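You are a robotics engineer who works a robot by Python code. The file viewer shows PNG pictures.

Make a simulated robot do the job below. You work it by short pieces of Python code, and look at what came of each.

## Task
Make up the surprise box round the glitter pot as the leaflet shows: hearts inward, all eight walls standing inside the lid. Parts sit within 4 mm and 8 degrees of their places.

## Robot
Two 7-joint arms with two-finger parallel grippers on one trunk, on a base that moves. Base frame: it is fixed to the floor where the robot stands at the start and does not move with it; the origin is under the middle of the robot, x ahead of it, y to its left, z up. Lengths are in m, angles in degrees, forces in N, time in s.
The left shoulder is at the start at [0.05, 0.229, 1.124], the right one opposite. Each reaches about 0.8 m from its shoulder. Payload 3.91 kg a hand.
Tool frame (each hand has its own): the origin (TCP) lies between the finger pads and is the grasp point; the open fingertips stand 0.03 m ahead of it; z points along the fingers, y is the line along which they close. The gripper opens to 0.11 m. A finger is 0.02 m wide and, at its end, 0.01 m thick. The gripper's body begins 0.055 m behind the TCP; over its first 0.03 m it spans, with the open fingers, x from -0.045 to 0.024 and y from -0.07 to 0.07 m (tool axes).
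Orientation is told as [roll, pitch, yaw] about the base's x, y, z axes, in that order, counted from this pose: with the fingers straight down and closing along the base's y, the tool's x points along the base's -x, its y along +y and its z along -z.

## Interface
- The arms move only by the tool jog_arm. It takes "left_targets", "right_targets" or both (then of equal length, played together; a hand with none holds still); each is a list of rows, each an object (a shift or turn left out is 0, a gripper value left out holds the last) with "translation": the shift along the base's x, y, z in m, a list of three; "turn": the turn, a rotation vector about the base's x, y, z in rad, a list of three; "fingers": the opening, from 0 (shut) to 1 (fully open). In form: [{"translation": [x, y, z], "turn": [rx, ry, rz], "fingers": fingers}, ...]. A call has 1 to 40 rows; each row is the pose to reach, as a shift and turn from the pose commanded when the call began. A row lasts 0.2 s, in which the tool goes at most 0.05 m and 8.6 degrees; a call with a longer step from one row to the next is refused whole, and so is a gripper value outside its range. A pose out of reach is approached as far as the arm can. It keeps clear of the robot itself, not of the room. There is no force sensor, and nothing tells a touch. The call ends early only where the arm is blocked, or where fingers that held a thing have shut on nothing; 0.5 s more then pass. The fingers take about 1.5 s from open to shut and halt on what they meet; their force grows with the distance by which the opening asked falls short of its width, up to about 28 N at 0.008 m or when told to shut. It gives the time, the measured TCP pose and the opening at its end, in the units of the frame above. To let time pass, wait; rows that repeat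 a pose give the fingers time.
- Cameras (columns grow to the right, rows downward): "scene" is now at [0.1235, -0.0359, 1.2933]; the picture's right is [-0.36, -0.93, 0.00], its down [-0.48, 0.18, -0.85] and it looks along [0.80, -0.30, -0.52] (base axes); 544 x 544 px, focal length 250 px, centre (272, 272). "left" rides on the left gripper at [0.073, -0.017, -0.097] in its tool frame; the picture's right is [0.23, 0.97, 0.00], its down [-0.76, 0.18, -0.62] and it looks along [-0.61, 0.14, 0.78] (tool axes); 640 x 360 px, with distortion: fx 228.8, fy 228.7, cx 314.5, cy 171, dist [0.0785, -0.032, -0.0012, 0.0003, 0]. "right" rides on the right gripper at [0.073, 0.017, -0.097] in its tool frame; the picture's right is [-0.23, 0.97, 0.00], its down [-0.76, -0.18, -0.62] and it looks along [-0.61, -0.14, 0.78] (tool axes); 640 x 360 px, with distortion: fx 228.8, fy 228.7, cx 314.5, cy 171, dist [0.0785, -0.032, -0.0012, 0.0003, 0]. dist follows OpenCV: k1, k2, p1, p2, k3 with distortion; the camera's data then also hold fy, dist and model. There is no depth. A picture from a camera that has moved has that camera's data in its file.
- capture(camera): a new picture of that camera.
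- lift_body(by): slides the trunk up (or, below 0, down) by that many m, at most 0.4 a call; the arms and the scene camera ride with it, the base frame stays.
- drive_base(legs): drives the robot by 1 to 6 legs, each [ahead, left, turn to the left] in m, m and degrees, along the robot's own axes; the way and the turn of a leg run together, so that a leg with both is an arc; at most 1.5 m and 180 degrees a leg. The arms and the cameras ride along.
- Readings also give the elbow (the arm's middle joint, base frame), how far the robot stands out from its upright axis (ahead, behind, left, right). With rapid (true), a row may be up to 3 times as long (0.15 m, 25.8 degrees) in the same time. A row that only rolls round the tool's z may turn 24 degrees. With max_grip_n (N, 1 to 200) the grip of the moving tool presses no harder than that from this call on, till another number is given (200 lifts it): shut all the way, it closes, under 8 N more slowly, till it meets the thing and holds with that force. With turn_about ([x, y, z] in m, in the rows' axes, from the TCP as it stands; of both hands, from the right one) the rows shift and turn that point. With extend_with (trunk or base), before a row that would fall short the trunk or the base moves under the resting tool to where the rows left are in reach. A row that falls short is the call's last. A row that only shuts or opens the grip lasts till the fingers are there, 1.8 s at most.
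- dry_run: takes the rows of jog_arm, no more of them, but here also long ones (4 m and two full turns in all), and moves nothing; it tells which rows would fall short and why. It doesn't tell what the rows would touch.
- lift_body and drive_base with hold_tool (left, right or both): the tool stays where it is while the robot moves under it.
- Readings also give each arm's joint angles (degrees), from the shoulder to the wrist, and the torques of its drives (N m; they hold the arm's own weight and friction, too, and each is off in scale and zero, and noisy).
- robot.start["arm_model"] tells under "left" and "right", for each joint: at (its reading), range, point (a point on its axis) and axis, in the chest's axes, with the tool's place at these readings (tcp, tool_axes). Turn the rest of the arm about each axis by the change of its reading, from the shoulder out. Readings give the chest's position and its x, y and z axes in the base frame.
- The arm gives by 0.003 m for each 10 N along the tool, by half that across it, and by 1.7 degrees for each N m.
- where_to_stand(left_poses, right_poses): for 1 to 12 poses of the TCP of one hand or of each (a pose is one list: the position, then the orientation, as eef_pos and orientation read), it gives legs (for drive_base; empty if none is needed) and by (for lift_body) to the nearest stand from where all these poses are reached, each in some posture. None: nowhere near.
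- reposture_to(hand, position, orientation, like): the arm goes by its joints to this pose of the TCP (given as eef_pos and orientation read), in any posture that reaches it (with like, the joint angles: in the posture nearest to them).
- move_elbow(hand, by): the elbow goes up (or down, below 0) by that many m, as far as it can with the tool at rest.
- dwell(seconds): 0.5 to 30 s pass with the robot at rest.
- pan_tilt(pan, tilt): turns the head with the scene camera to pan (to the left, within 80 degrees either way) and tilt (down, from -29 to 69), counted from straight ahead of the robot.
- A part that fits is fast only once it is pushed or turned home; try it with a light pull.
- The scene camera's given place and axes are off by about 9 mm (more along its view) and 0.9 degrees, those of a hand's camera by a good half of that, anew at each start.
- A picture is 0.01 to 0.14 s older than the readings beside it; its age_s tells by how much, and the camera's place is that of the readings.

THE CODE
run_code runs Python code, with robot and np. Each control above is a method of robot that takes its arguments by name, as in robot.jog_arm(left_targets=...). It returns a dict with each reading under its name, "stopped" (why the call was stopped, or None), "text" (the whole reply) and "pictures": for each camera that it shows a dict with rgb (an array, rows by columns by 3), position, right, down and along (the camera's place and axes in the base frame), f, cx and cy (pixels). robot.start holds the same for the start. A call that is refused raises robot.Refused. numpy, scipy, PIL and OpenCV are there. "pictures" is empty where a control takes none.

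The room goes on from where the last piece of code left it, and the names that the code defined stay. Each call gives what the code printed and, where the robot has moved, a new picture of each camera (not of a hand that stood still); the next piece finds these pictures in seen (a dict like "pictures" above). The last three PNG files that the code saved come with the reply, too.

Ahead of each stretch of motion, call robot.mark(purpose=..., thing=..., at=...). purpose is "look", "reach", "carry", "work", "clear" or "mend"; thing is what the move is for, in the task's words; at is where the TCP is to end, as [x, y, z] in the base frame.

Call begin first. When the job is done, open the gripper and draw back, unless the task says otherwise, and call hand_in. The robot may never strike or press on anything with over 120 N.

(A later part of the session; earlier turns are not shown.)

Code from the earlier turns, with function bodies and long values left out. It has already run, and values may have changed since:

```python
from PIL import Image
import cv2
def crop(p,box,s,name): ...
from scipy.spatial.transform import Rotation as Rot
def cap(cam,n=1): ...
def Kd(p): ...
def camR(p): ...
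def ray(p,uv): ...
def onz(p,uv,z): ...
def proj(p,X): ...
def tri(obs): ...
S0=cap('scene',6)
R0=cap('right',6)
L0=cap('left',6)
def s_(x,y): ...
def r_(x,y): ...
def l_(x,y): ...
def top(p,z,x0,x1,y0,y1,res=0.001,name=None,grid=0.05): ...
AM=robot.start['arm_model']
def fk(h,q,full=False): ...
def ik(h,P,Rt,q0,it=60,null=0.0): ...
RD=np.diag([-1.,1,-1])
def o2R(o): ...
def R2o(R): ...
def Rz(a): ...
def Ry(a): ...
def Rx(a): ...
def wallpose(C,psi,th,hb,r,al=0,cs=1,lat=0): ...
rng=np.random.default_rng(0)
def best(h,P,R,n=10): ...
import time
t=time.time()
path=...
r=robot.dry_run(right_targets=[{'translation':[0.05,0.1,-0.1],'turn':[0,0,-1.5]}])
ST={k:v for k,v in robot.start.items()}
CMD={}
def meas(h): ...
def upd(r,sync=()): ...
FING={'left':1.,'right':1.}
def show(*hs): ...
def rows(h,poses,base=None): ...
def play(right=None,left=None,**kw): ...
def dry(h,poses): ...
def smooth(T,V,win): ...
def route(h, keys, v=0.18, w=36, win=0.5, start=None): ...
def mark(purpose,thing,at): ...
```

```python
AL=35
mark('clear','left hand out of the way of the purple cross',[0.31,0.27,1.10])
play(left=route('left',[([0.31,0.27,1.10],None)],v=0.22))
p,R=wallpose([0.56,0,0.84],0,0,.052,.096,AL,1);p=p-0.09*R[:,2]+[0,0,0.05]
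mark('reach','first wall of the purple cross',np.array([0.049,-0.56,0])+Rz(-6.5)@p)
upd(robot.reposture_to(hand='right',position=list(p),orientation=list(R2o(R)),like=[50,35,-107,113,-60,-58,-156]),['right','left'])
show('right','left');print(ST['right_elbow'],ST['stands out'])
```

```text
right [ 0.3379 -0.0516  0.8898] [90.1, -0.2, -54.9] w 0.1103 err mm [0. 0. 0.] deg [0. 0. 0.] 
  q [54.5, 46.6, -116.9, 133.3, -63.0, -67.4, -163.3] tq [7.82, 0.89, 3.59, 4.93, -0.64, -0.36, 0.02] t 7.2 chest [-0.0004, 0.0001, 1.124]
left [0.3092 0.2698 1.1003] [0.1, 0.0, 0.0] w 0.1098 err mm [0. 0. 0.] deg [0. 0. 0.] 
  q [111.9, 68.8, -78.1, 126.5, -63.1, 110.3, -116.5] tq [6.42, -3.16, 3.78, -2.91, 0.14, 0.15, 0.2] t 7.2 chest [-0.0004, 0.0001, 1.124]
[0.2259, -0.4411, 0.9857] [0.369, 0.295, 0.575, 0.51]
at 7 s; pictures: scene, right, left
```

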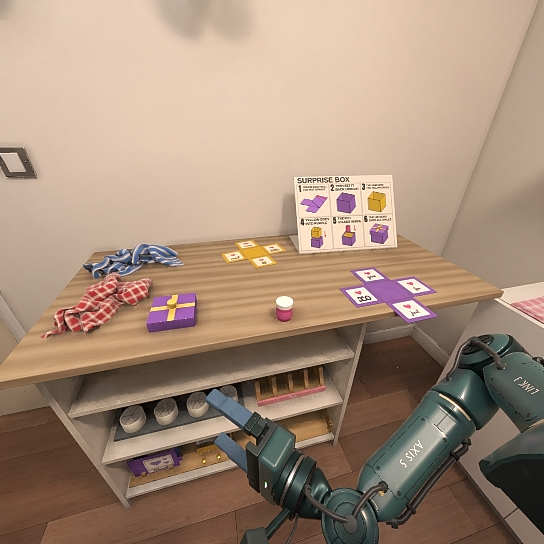

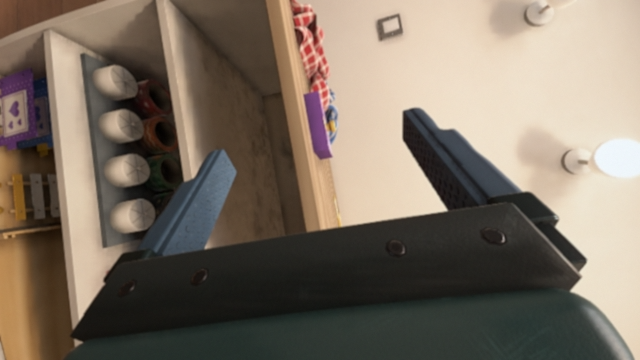

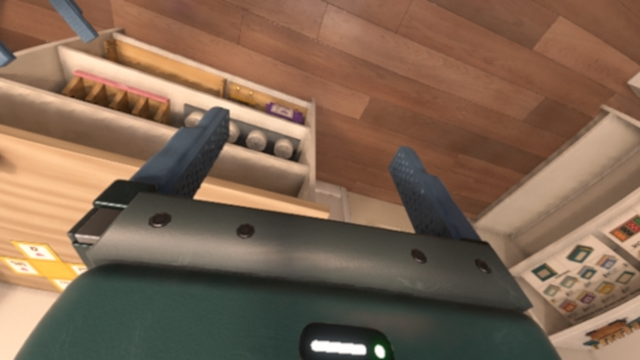

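```python
S1=cap('scene',4);R1=cap('right',4);L1=cap('left',4)
hs=[]
for uv in[(500,302),(542,326)]:
    o,v=ray(S0,uv);X=o+v*(-1.0-o[1])/v[1];print(X);hs.append(X[2])
assert max(hs)<0.86
mark('reach','first wall of the purple cross',np.array([0.049,-0.56,0])+Rz(-6.5)@p)
r=upd(robot.drive_base(legs=[[0.082,-0.556,-6.5]]),['right','left']);print(r['text'])
upd(robot.pan_tilt(pan=0,tilt=45));
```

```text
[ 0.4761 -1.      0.7658]
[ 0.357  -1.      0.7613]
time_s: 12.5
left_eef_pos: [0.3878, -0.3286, 1.0993]
left_orientation: [0.1, 0.1, -6.5]
left_grip_width: 0.1098
left_joint angles: [111.9, 68.8, -78.1, 126.5, -63.0, 110.3, -116.5]
left_joint torques: [6.81, -3.39, 3.88, -3.23, 0.17, 0.24, 0.23]
left_elbow: [0.2738, -0.0698, 1.1776]
right_eef_pos: [0.3794, -0.6522, 0.8906]
right_orientation: [90.1, -0.2, -61.4]
right_grip_width: 0.1103
right_joint angles: [54.4, 46.7, -116.8, 133.4, -63.0, -67.3, -163.3]
right_joint torques: [7.87, 1.27, 3.38, 5.28, -0.74, -0.34, 0.07]
right_elbow: [0.2271, -1.0258, 0.9846]
trunk travel left (down, up): [-0.344, 0.159]
robot x, y, heading: [0.0491, -0.5624, -6.6]
stands out: [0.369, 0.295, 0.574, 0.511]
chest position: [0.049, -0.5612, 1.1253]
chest axes: [[0.9935, -0.1135, 0.0], [0.1135, 0.9935, 0.0007], [0.0, -0.0007, 1.0]]
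head pan, tilt: [-20.9, 31.2]
at 14 s; pictures: scene, right, left
```

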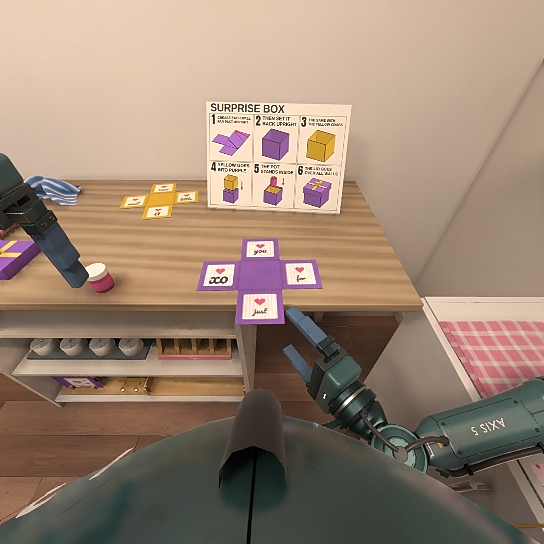

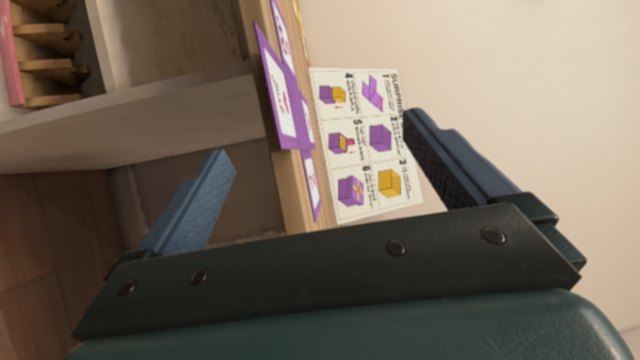

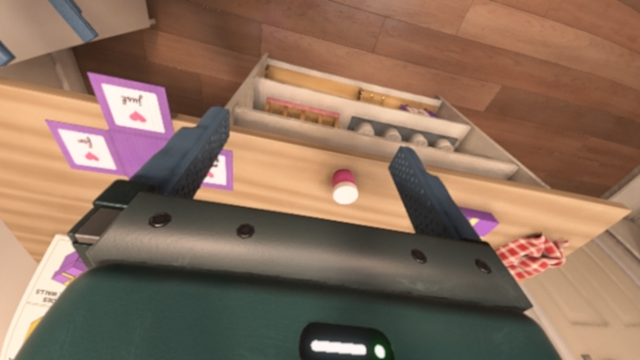

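```python
S2=cap('scene',4);R2=cap('right',4);L2=cap('left',4)
crop(S2,(200,95,360,220),7,'a.png')
crop(S2,(190,230,330,330),9,'b.png')
crop(R2,(230,0,430,240),4.5,'c.png')
```

```text
at 14 s; pictures: a.png, b.png, c.png
```

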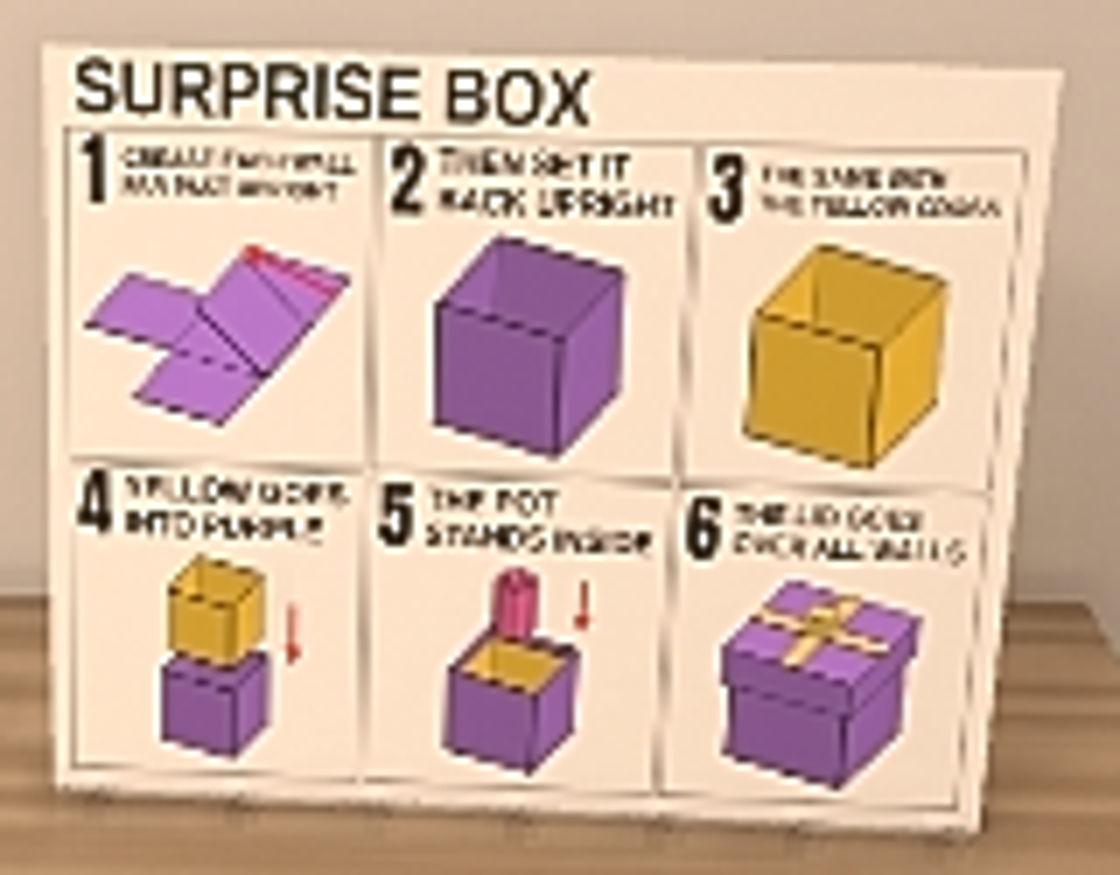

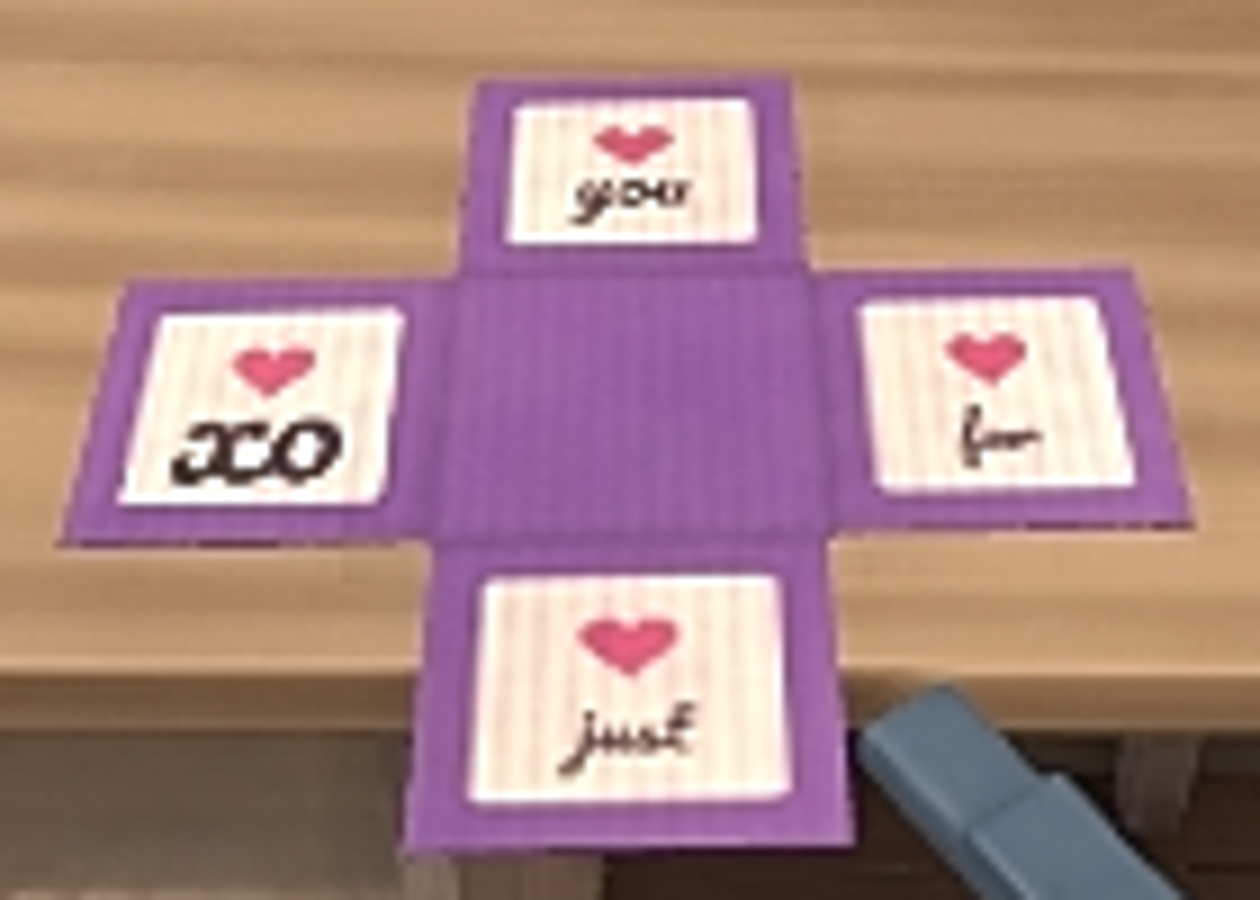

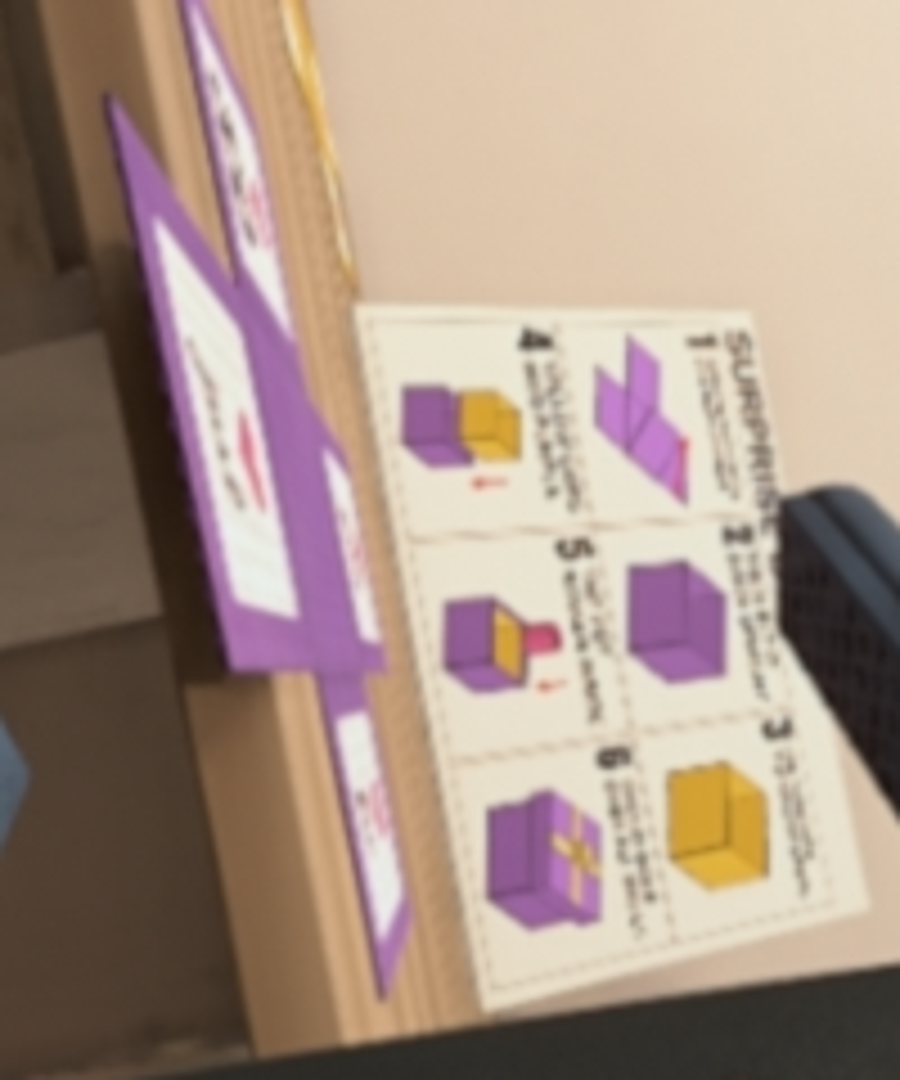

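```python
crop(L2,(30,55,250,205),6,'a.png')
crop(S1,(215,230,295,275),16,'b.png')
crop(S2,(115,175,205,225),14,'c.png')
```

```text
at 14 s; pictures: a.png, b.png, c.png
```

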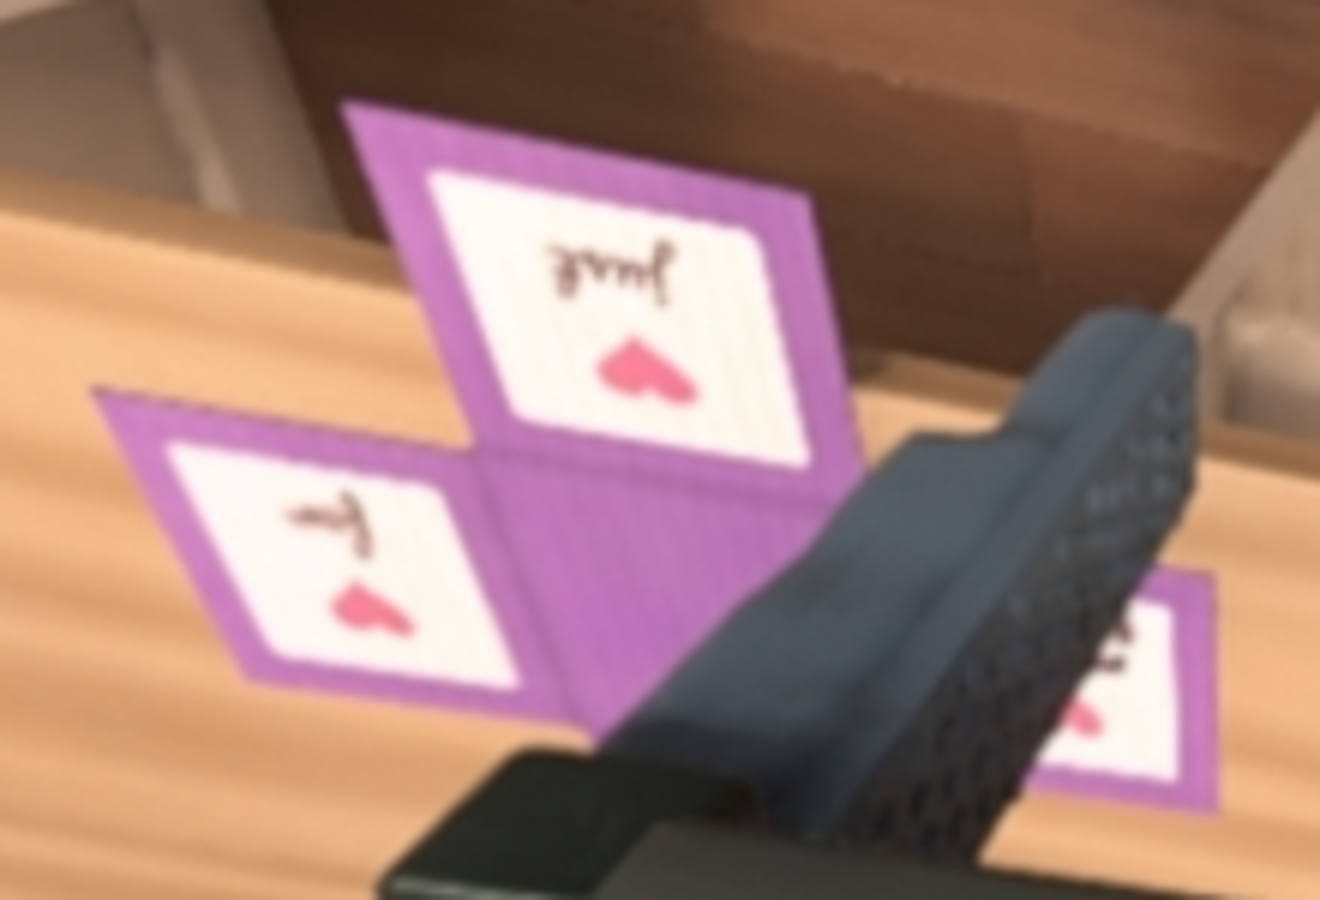

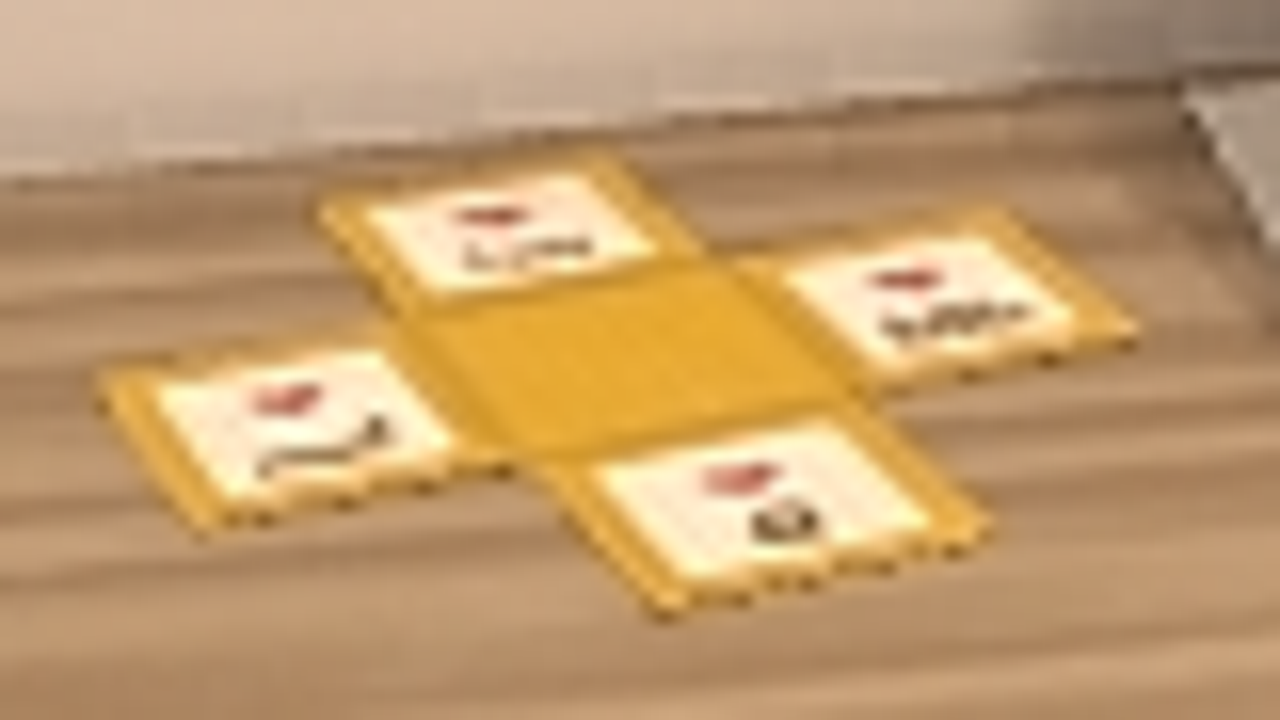

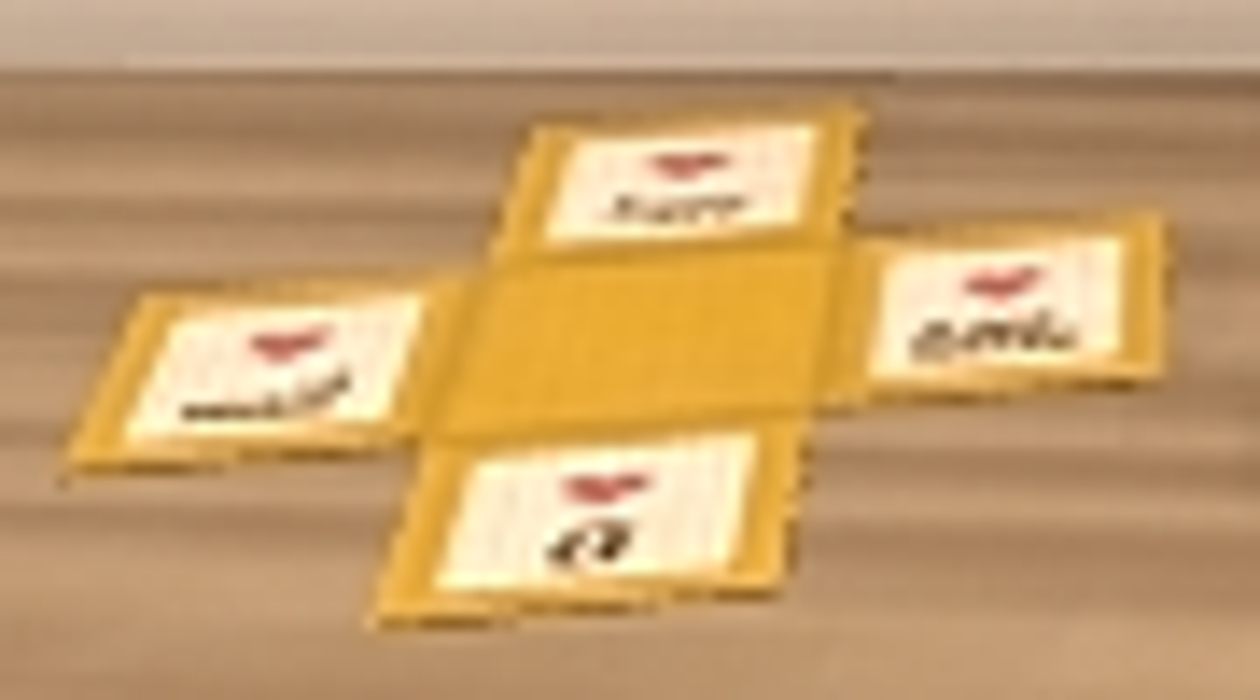

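```python
from scipy.optimize import least_squares
for n,pp in dict(S0=S0,S1=S1,S2=S2,R0=R0,R1=R1,R2=R2,L0=L0,L1=L1,L2=L2).items(): pp['cam']={'S':'scene','R':'right','L':'left'}[n[0]];pp['name']=n
def px(box,s): return lambda x,y:(box[0]+x/s-.5,box[1]+y/s-.5)
OBS=[]
def add(p,f,obj,d):
    for k,uv in d.items(): OBS.append((p,obj,k,f(*uv)))
add(S0,s_,'P',{'-T,w':(790,682),'-T,-w':(1085,607),'-w,T':(272,526),'w,T':(92,333),'T,w':(198,155),'T,-w':(440,115),'-w,w':(540,468),'w,w':(340,298),'-w,-T':(1075,370),'w,-w':(603,248),'-w,-w':(835,415)})
add(R0,r_,'P',{'-T,w':(365,100),'-T,-w':(123,133),'-w,T':(632,248),'w,T':(670,398),'T,w':(535,532),'T,-w':(358,548),'-w,w':(435,270),'w,w':(492,417)})
add(L0,l_,'P',{'-w,T':(105,103),'w,T':(176,265),'T,w':(53,346)})
add(S2,px((190,230),9),'P',{'-T,w':(402,853),'-T,-w':(858,846),'-w,T':(57,542),'w,T':(128,281),'T,w':(476,78),'T,-w':(790,74),'-w,w':(432,538),'w,w':(457,276),'-w,-T':(1196,526),'w,-T':(1133,267),'w,-w':(808,271),'-w,-w':(831,532)})
add(R2,px((230,0),4.5),'P',{'-T,w':(110,92),'-T,-w':(232,671),'-w,-T':(385,1000),'w,-T':(412,915),'T,-w':(386,673),'-w,w':(238,283)})
add(L2,px((30,55),6),'P',{'-T,w':(810,194),'-T,-w':(339,99),'-w,-T':(90,386),'w,-T':(248,681),'-w,-w':(476,450),'-w,T':(1213,573),'w,T':(1218,816)})
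add(S0,px((215,230),16),'Y',{'-T,w':(658,612),'-T,-w':(1005,528),'-w,T':(198,530),'w,T':(88,372),'T,w':(308,200),'T,-w':(605,145),'-w,-T':(1150,328),'w,-T':(1005,198)})
add(S2,px((115,175),14),'Y',{'-T,w':(366,624),'-T,-w':(783,588),'-w,T':(60,472),'w,T':(142,293),'T,w':(535,122),'T,-w':(868,100),'-w,-T':(1165,376),'w,-T':(1168,212)})
add(S2,px((200,95),7),'F',{0:(41,42),1:(1064,70),2:(979,830),3:(55,788)})
add(S0,px((285,168),9),'F',{0:(78,78),1:(966,60),2:(1012,708),3:(130,767)})
add(R2,px((230,0),4.5),'F',{0:(751,311),1:(872,908),2:(486,1011),3:(354,304)})
CAMS=['scene','right','left']
def corr(p,e,n=np.zeros(6)):
    R=camR(p);q=dict(p);q['position']=p['position']+R@(e[:3]+n[:3]);R=R@Rot.from_rotvec(e[3:6]+n[3:]).as_matrix()
    q['right'],q['down'],q['along']=R.T
    if p['cam']=='scene':q['cx']=p['cx']-.5;q['cy']=p['cy']-.5
    return q
PN=['S0','S2','R0','R2','L0','L2']
def cpt(c,z,k):
    a,b=eval(k,{'T':c[4],'w':c[3]});return np.array([c[0],c[1],z])+Rz(c[2])@[a,b,0]
def res(x,pr=False):
    E=x[:18].reshape(3,6);N=x[18:54].reshape(6,6);z=x[54];o=[];cache={}
    for p,obj,k,uv in OBS:
        if p['name'] not in cache:cache[p['name']]=corr(p,E[CAMS.index(p['cam'])],N[PN.index(p['name'])])
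        X=cpt(x[55:60],z,k) if obj=='P' else cpt(x[60:65],z,k) if obj=='Y' else x[65+3*k:68+3*k]
        d=proj(cache[p['name']],X)[0]-uv;o+=list(d/0.4)
        if pr and np.abs(d).max()>.7:print(p['name'],obj,k,d)
    o+=list((E/np.array([[.005,.005,.008,.009,.009,.009],[.003,.003,.004,.005,.005,.005],[.003,.003,.004,.005,.005,.005]])).ravel())
    o+=list((N/np.array([.0006]*3+[.0012]*3)).ravel());return np.array(o)
x0=np.r_[np.zeros(54),.84,.605,-.62,-5.5,.05,.145,1.0,-.3,3,.044,.125,1.0,-.47,1.1,.95,-.88,1.1,.85,-.88,.84,.93,-.47,.84]
sol=least_squares(res,x0,x_scale='jac');x=sol.x;res(x,True);sd=np.sqrt(np.diag(np.linalg.inv(sol.jac.T@sol.jac)))
print(sol.cost,len(OBS));print(x[:18].reshape(3,6));print(sd[:18].reshape(3,6));print(x[54:65],sd[54:65]);print(x[65:].reshape(4,3))
EE={c:x[6*i:6*i+6] for i,c in enumerate(CAMS)};XB=x.copy()
def C_(p): return corr(p,EE[p['cam']])
f=px((190,230),9);print([onz(C_(S2),f(*u),x[54]-.001) for u in[(20,672),(380,672),(1240,677)]])
```

```text
S0 P -T,w [-1.1332 -0.3573]
S0 P -w,w [0.8062 0.3764]
S0 P w,w [ 0.6333 -0.7021]
S2 P -w,T [0.1877 0.7166]
R2 P -T,w [-0.3357 -0.719 ]
R2 P T,-w [ 0.8117 -0.2111]
R2 P -w,w [0.6668 1.534 ]
53.30478772341039 75
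[[ 0.0037  0.0011 -0.0034  0.0172  0.0043 -0.0043]
 [-0.0004 -0.0005  0.0004  0.0084  0.0123  0.0046]
 [-0.0024 -0.0013 -0.0058  0.0066 -0.0022 -0.0027]]
[[0.0017 0.0016 0.0027 0.002  0.002  0.0019]
 [0.0011 0.0013 0.0021 0.0022 0.0018 0.002 ]
 [0.0017 0.0017 0.0023 0.0031 0.0024 0.0023]]
[ 0.8601  0.5847 -0.6015 -4.7472  0.0494  0.14    0.9854 -0.2965  4.4367  0.0432  0.1243] [0.0013 0.0019 0.0013 0.1152 0.0002 0.0004 0.003  0.0017 0.2285 0.0005 0.0006]
[[ 1.0556 -0.4878  1.1237]
 [ 0.9662 -0.8986  1.1241]
 [ 0.8203 -0.8693  0.8652]
 [ 0.9068 -0.4589  0.863 ]]
[array([ 0.5098, -0.4523,  0.8591]), array([ 0.5006, -0.5354,  0.8591]), array([ 0.477 , -0.7344,  0.8591])]
at 14 s; pictures: none, as the robot has not moved
```

```python
ZC=0.8595
PC=np.array([0.5847,-0.6015,ZC]);PY=-4.75
g,R=wallpose(PC,PY,0,.05,.090,AL,1)
P=route('right',[(g-0.045*R[:,2],R,0.5),(g,R,0.25,0.08)],v=0.1)
print(dry('right',P))
mark('reach','first wall of the purple cross',g)
play(right=P);show()
def foldpath(C0,ps0,C1,ps1,ths,hb,r,al=AL,lat=0,w=34,lift=0.002,yaw_span=None,win=0.5):
    # ths: list of fold angles passed in turn; yaw and shift are spread over the first leg
    V=[];a,b=yaw_span or(ths[0]+10,ths[1])
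    for i in range(len(ths)-1):
        for th in np.linspace(ths[i],ths[i+1],40)[(1 if i else 0):]:
            s=np.clip((th-a)/(b-a),0,1) if i==0 else 1.
            V.append([th,s])
    def pose(th,s):
        C=np.array(C0)*(1-s)+np.array(C1)*s+[0,0,lift*np.clip(th/40,0,1)]
        return wallpose(C,ps0+(ps1-ps0)*s,th,hb,r,al,1,lat)
    T=[0]
    for u,v in zip(V[:-1],V[1:]):T.append(T[-1]+np.degrees(Rot.from_matrix(pose(*v)[1]@pose(*u)[1].T).magnitude())/w)
    return [pose(*v) for v in smooth(T,V,win)]
F=foldpath(PC,PY,PC,-96.6,[0,140,90],.05,.09);print(len(F),dry('right',F[:40]))
R3=cap('right',3);R3['cam']='right';R3['name']='R3'
def overlay(p,polys,box,s,name,col=(0,255,0)):
    im=np.array(Image.fromarray(p['rgb']).crop(box).resize((int((box[2]-box[0])*s),int((box[3]-box[1])*s)),Image.BICUBIC));q=C_(p)
    for poly in polys:
        poly=np.array(poly)
        for a,b in zip(poly,np.roll(poly,-1,0)):
            X=np.linspace(a,b,25);Y=(X-q['position'])@camR(q);ok=(Y[:,2]>0.01)&((Y[:,0]**2+Y[:,1]**2)<3*Y[:,2]**2)
            if ok.sum()<2:continue
            for u in (proj(q,X[ok])+.5-box[:2])*s: cv2.circle(im,(int(u[0]),int(u[1])),1,col,-1)
    Image.fromarray(im).save(name)
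def cross(C,psi,hb,w,L,ths=(0,0,0,0)):
    # wall k lies on the -x side after turning by psi+90k
    return [[np.array(C)+Rz(psi+90*k)@(np.array([-hb,0,0])+Ry(ths[k])@np.array([-r,l,0])) for r,l in[(0,w),(L,w),(L,-w),(0,-w)]] for k in range(4)]
def fingers(h):
    p,R=meas(h);w=ST[h+'_grip_width']/2
    return [[p+R@np.array([x,s*w,z]) for x,z in[(.01,-.03),(.01,.03),(-.01,.03),(-.01,-.03)]] for s in(1,-1)]
overlay(R3,cross(PC,PY,.05,.0494,.09)+fingers('right'),(180,0,460,260),4,'a.png')
```

```text
every row is in reach
right [ 0.4463 -0.5877  0.8595] [90.0, 0.1, -60.0] w 0.0267 err mm [1.1 2.2 0. ] deg [ 0.1  0.1 -0.2] 
  q [54.5, 32.0, -110.3, 116.6, -55.9, -62.6, -160.8] tq [10.22, -0.55, 4.66, 4.43, -0.62, -0.29, 0.06] t 16.1 chest [0.0502, -0.5617, 1.1248]
35 every row is in reach
at 16 s; pictures: scene, right, a.png
```

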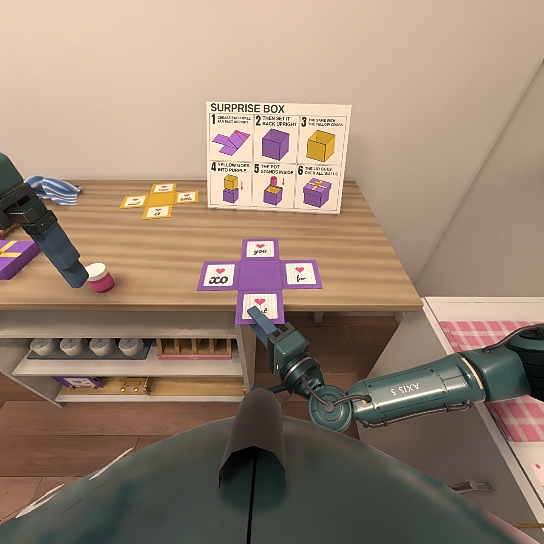

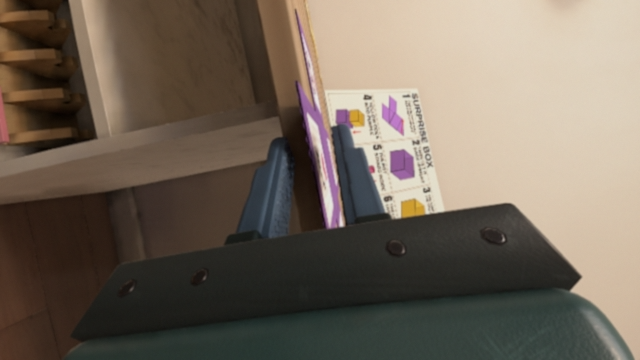

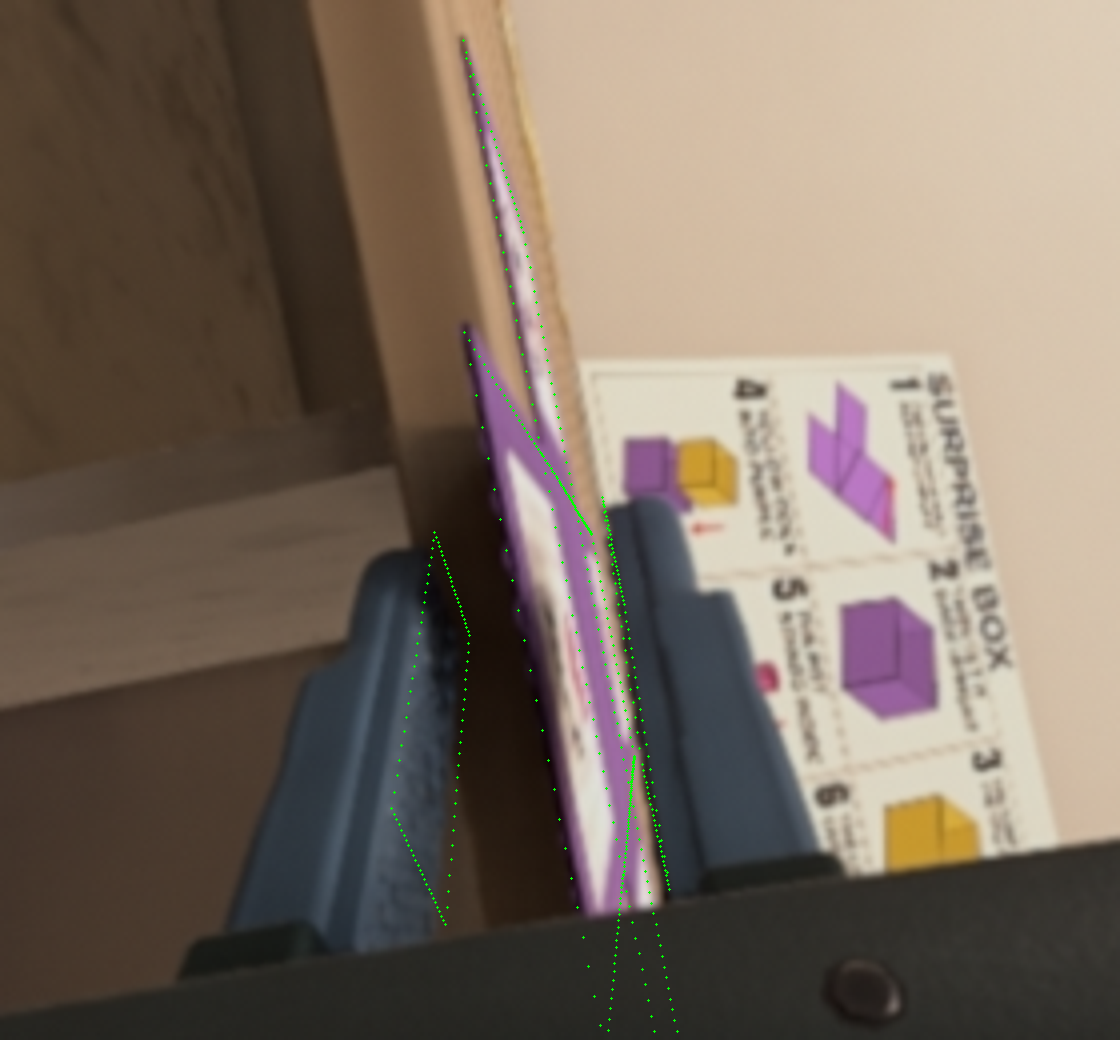

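```python
def snap(n=2,cams=('scene','right')):
    o=[]
    for c in cams:
        p=cap(c,n);p['cam']=c;o.append(p)
    return o
F=foldpath(PC,PY,PC,-96.6,[0,140],.05,.09)
mark('work','first wall of the purple cross',F[-1][0])
play(right=[(*CMD['right'],0.0)],max_grip_n=18);show()
play(right=F);show()
S,H=snap()
M=cross(PC,-96.6,.05,.0494,.09,(140,0,0,0))
overlay(S,M,(180,200,380,350),6,'a.png');overlay(H,M,(0,0,640,360),2,'b.png')
```

```text
right [ 0.4459 -0.5894  0.8614] [90.3, 0.1, -60.0] w 0.0007 err mm [0.7 0.5 1.9] deg [ 0.2 -0.2 -0.3] 
  q [54.5, 32.0, -110.3, 116.7, -55.9, -62.6, -160.8] tq [9.18, -0.23, 3.81, 3.9, -0.43, -0.34, 0.08] t 17.3 chest [0.0501, -0.5617, 1.1249]
right [ 0.5826 -0.619   0.9199] [-55.2, 21.5, 145.3] w 0.0007 err mm [0.1 1.3 0.5] deg [-0.2  0.3 -0. ] 
  q [44.7, 25.7, -52.0, 103.9, 41.8, -52.6, -104.0] tq [12.96, 0.2, 5.13, 4.8, -0.14, 0.83, 0.04] t 23.2 chest [0.05, -0.5614, 1.1248]
at 23 s; pictures: scene, right, a.png, b.png
```

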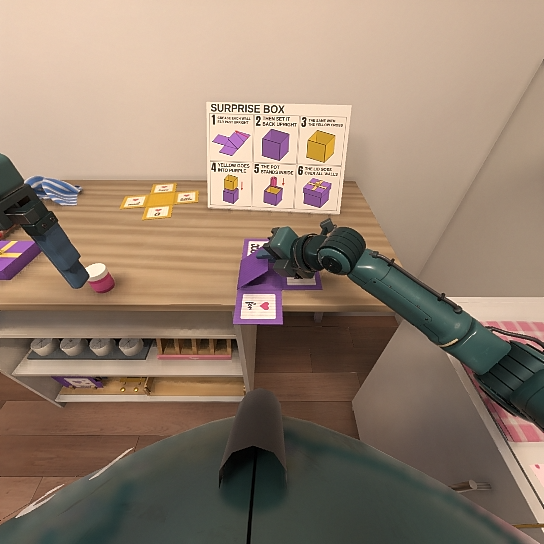

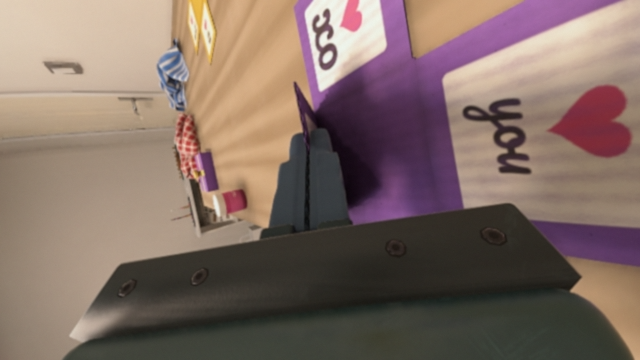

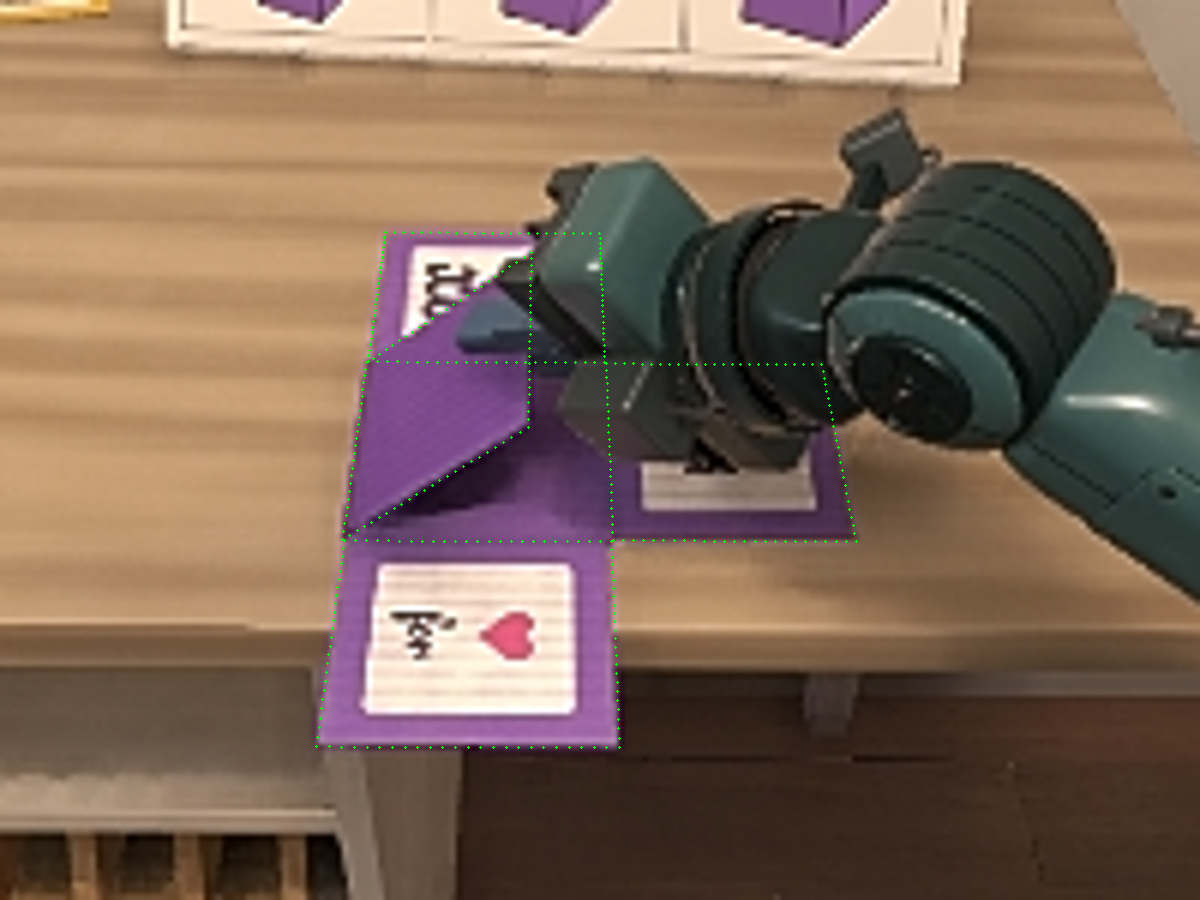

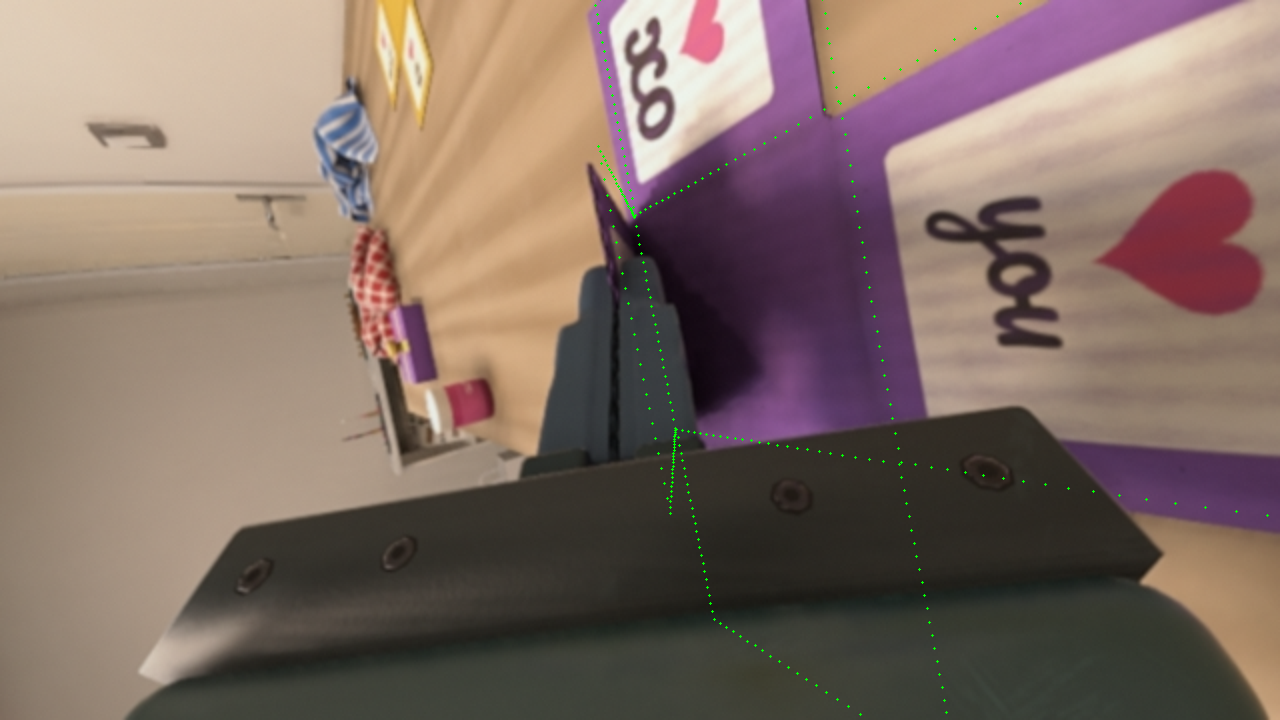

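```python
SV={'w1_140':(S,H)}
def swing(C,psi,th0,th1,hb,r,z0,z1,al=AL,lat=0,w=34,win=0.5):
    return [wallpose(np.array(C)+[0,0,z],psi,th,hb,r,al,1,lat) for th,z in smooth([0,max(abs(th1-th0)/w,.1)],[[th0,z0],[th1,z1]],win)]
F=swing(PC,-96.6,140,90,.05,.09,.002,.001)
mark('work','first wall of the purple cross',F[-1][0])
play(right=F);show()
S,H=snap()
M=cross(PC,-96.6,.05,.0494,.09,(90,0,0,0))
overlay(S,M,(180,200,380,350),6,'a.png');overlay(H,M,(0,0,640,360),2,'b.png')
```

```text
right [ 0.5889 -0.5514  0.9498] [0.3, 34.7, 173.3] w 0.0007 err mm [-1.5  0.4 -0.7] deg [-0.2  0.3 -0.3] 
  q [72.2, -0.3, -71.9, 82.9, 35.3, -95.7, -108.4] tq [13.7, -2.17, 4.48, 2.26, -0.16, -0.1, 0.06] t 25.5 chest [0.0499, -0.5612, 1.1248]
at 26 s; pictures: scene, right, a.png, b.png
```

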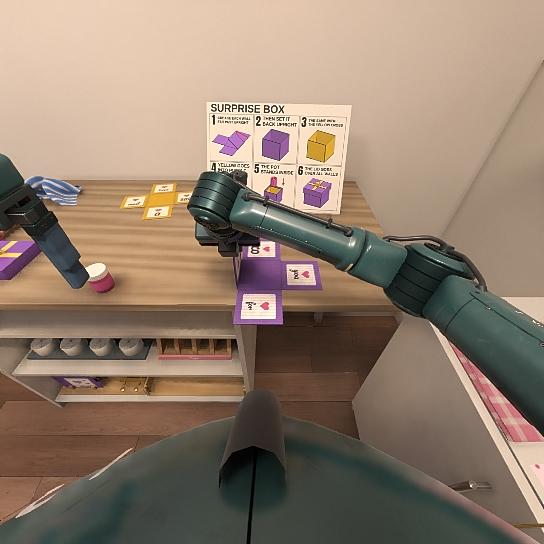

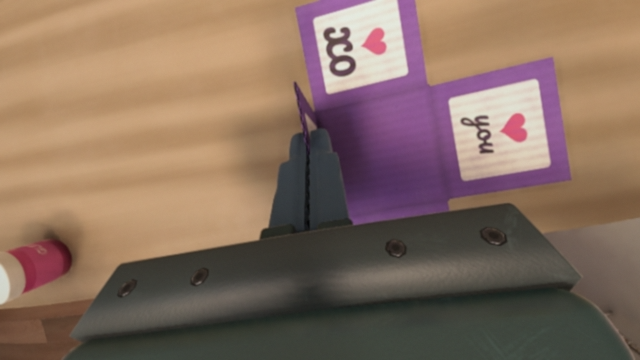

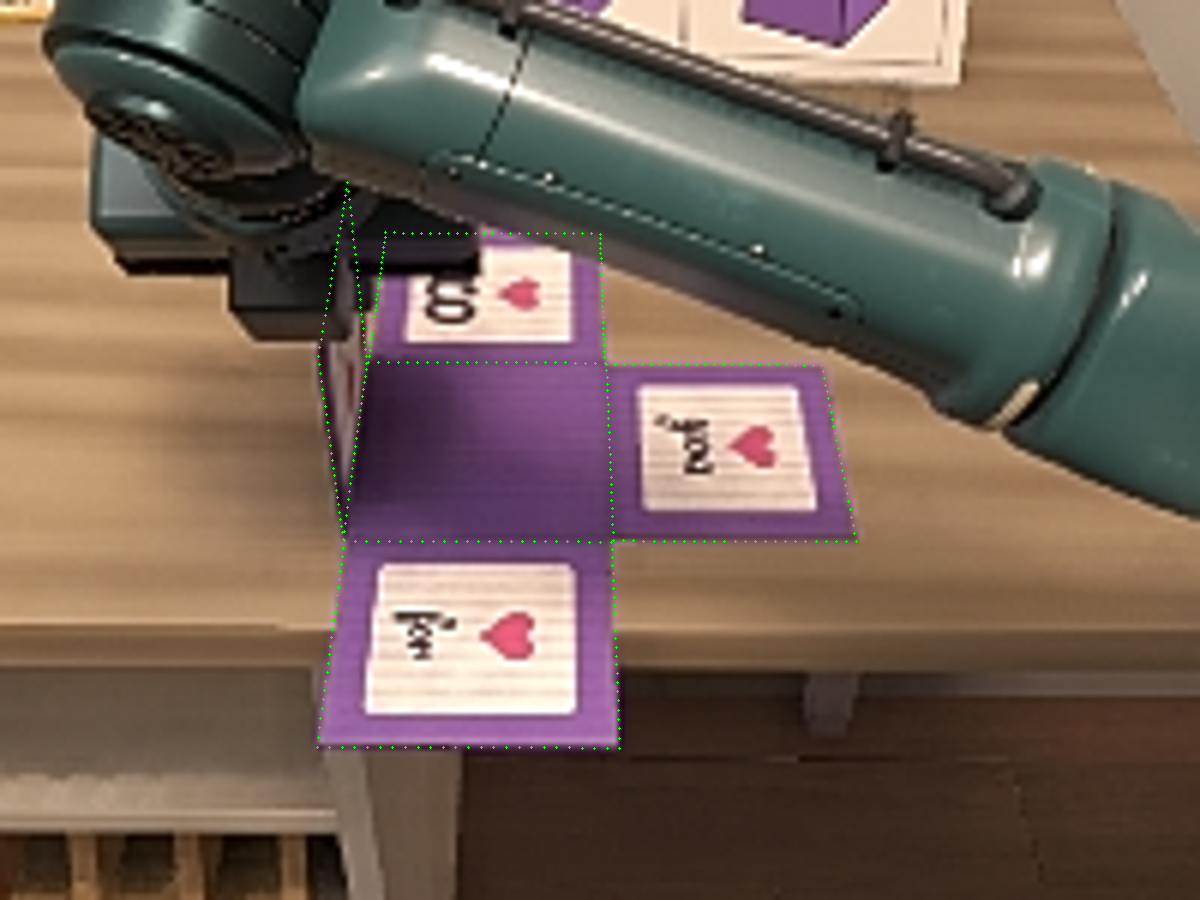

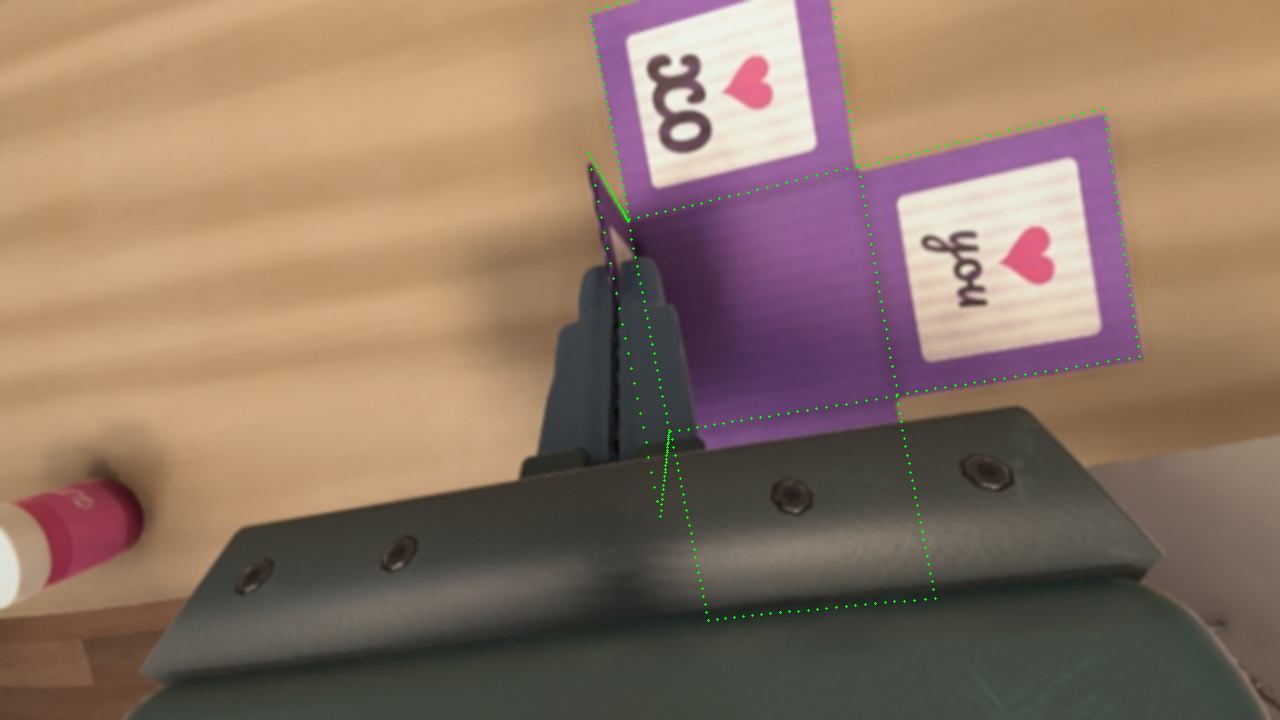

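```python
SV['w1_90']=(S,H)
mark('clear','first wall of the purple cross',CMD['right'][0])
play(right=[(*CMD['right'],0.55)]);show()
S,H=snap()
overlay(S,M,(180,200,380,350),6,'a.png');overlay(H,M,(0,0,640,360),2,'b.png')
```

```text
right [ 0.5908 -0.5507  0.9506] [0.2, 34.7, 173.1] w 0.0607 err mm [0.4 1.1 0.1] deg [-0.1  0.3 -0.4] 
  q [72.1, -0.3, -71.9, 82.9, 35.2, -95.5, -108.3] tq [15.12, -2.52, 5.6, 2.99, -0.43, 0.16, 0.05] t 26.7 chest [0.05, -0.5614, 1.1248]
at 27 s; pictures: scene, right, a.png, b.png
```

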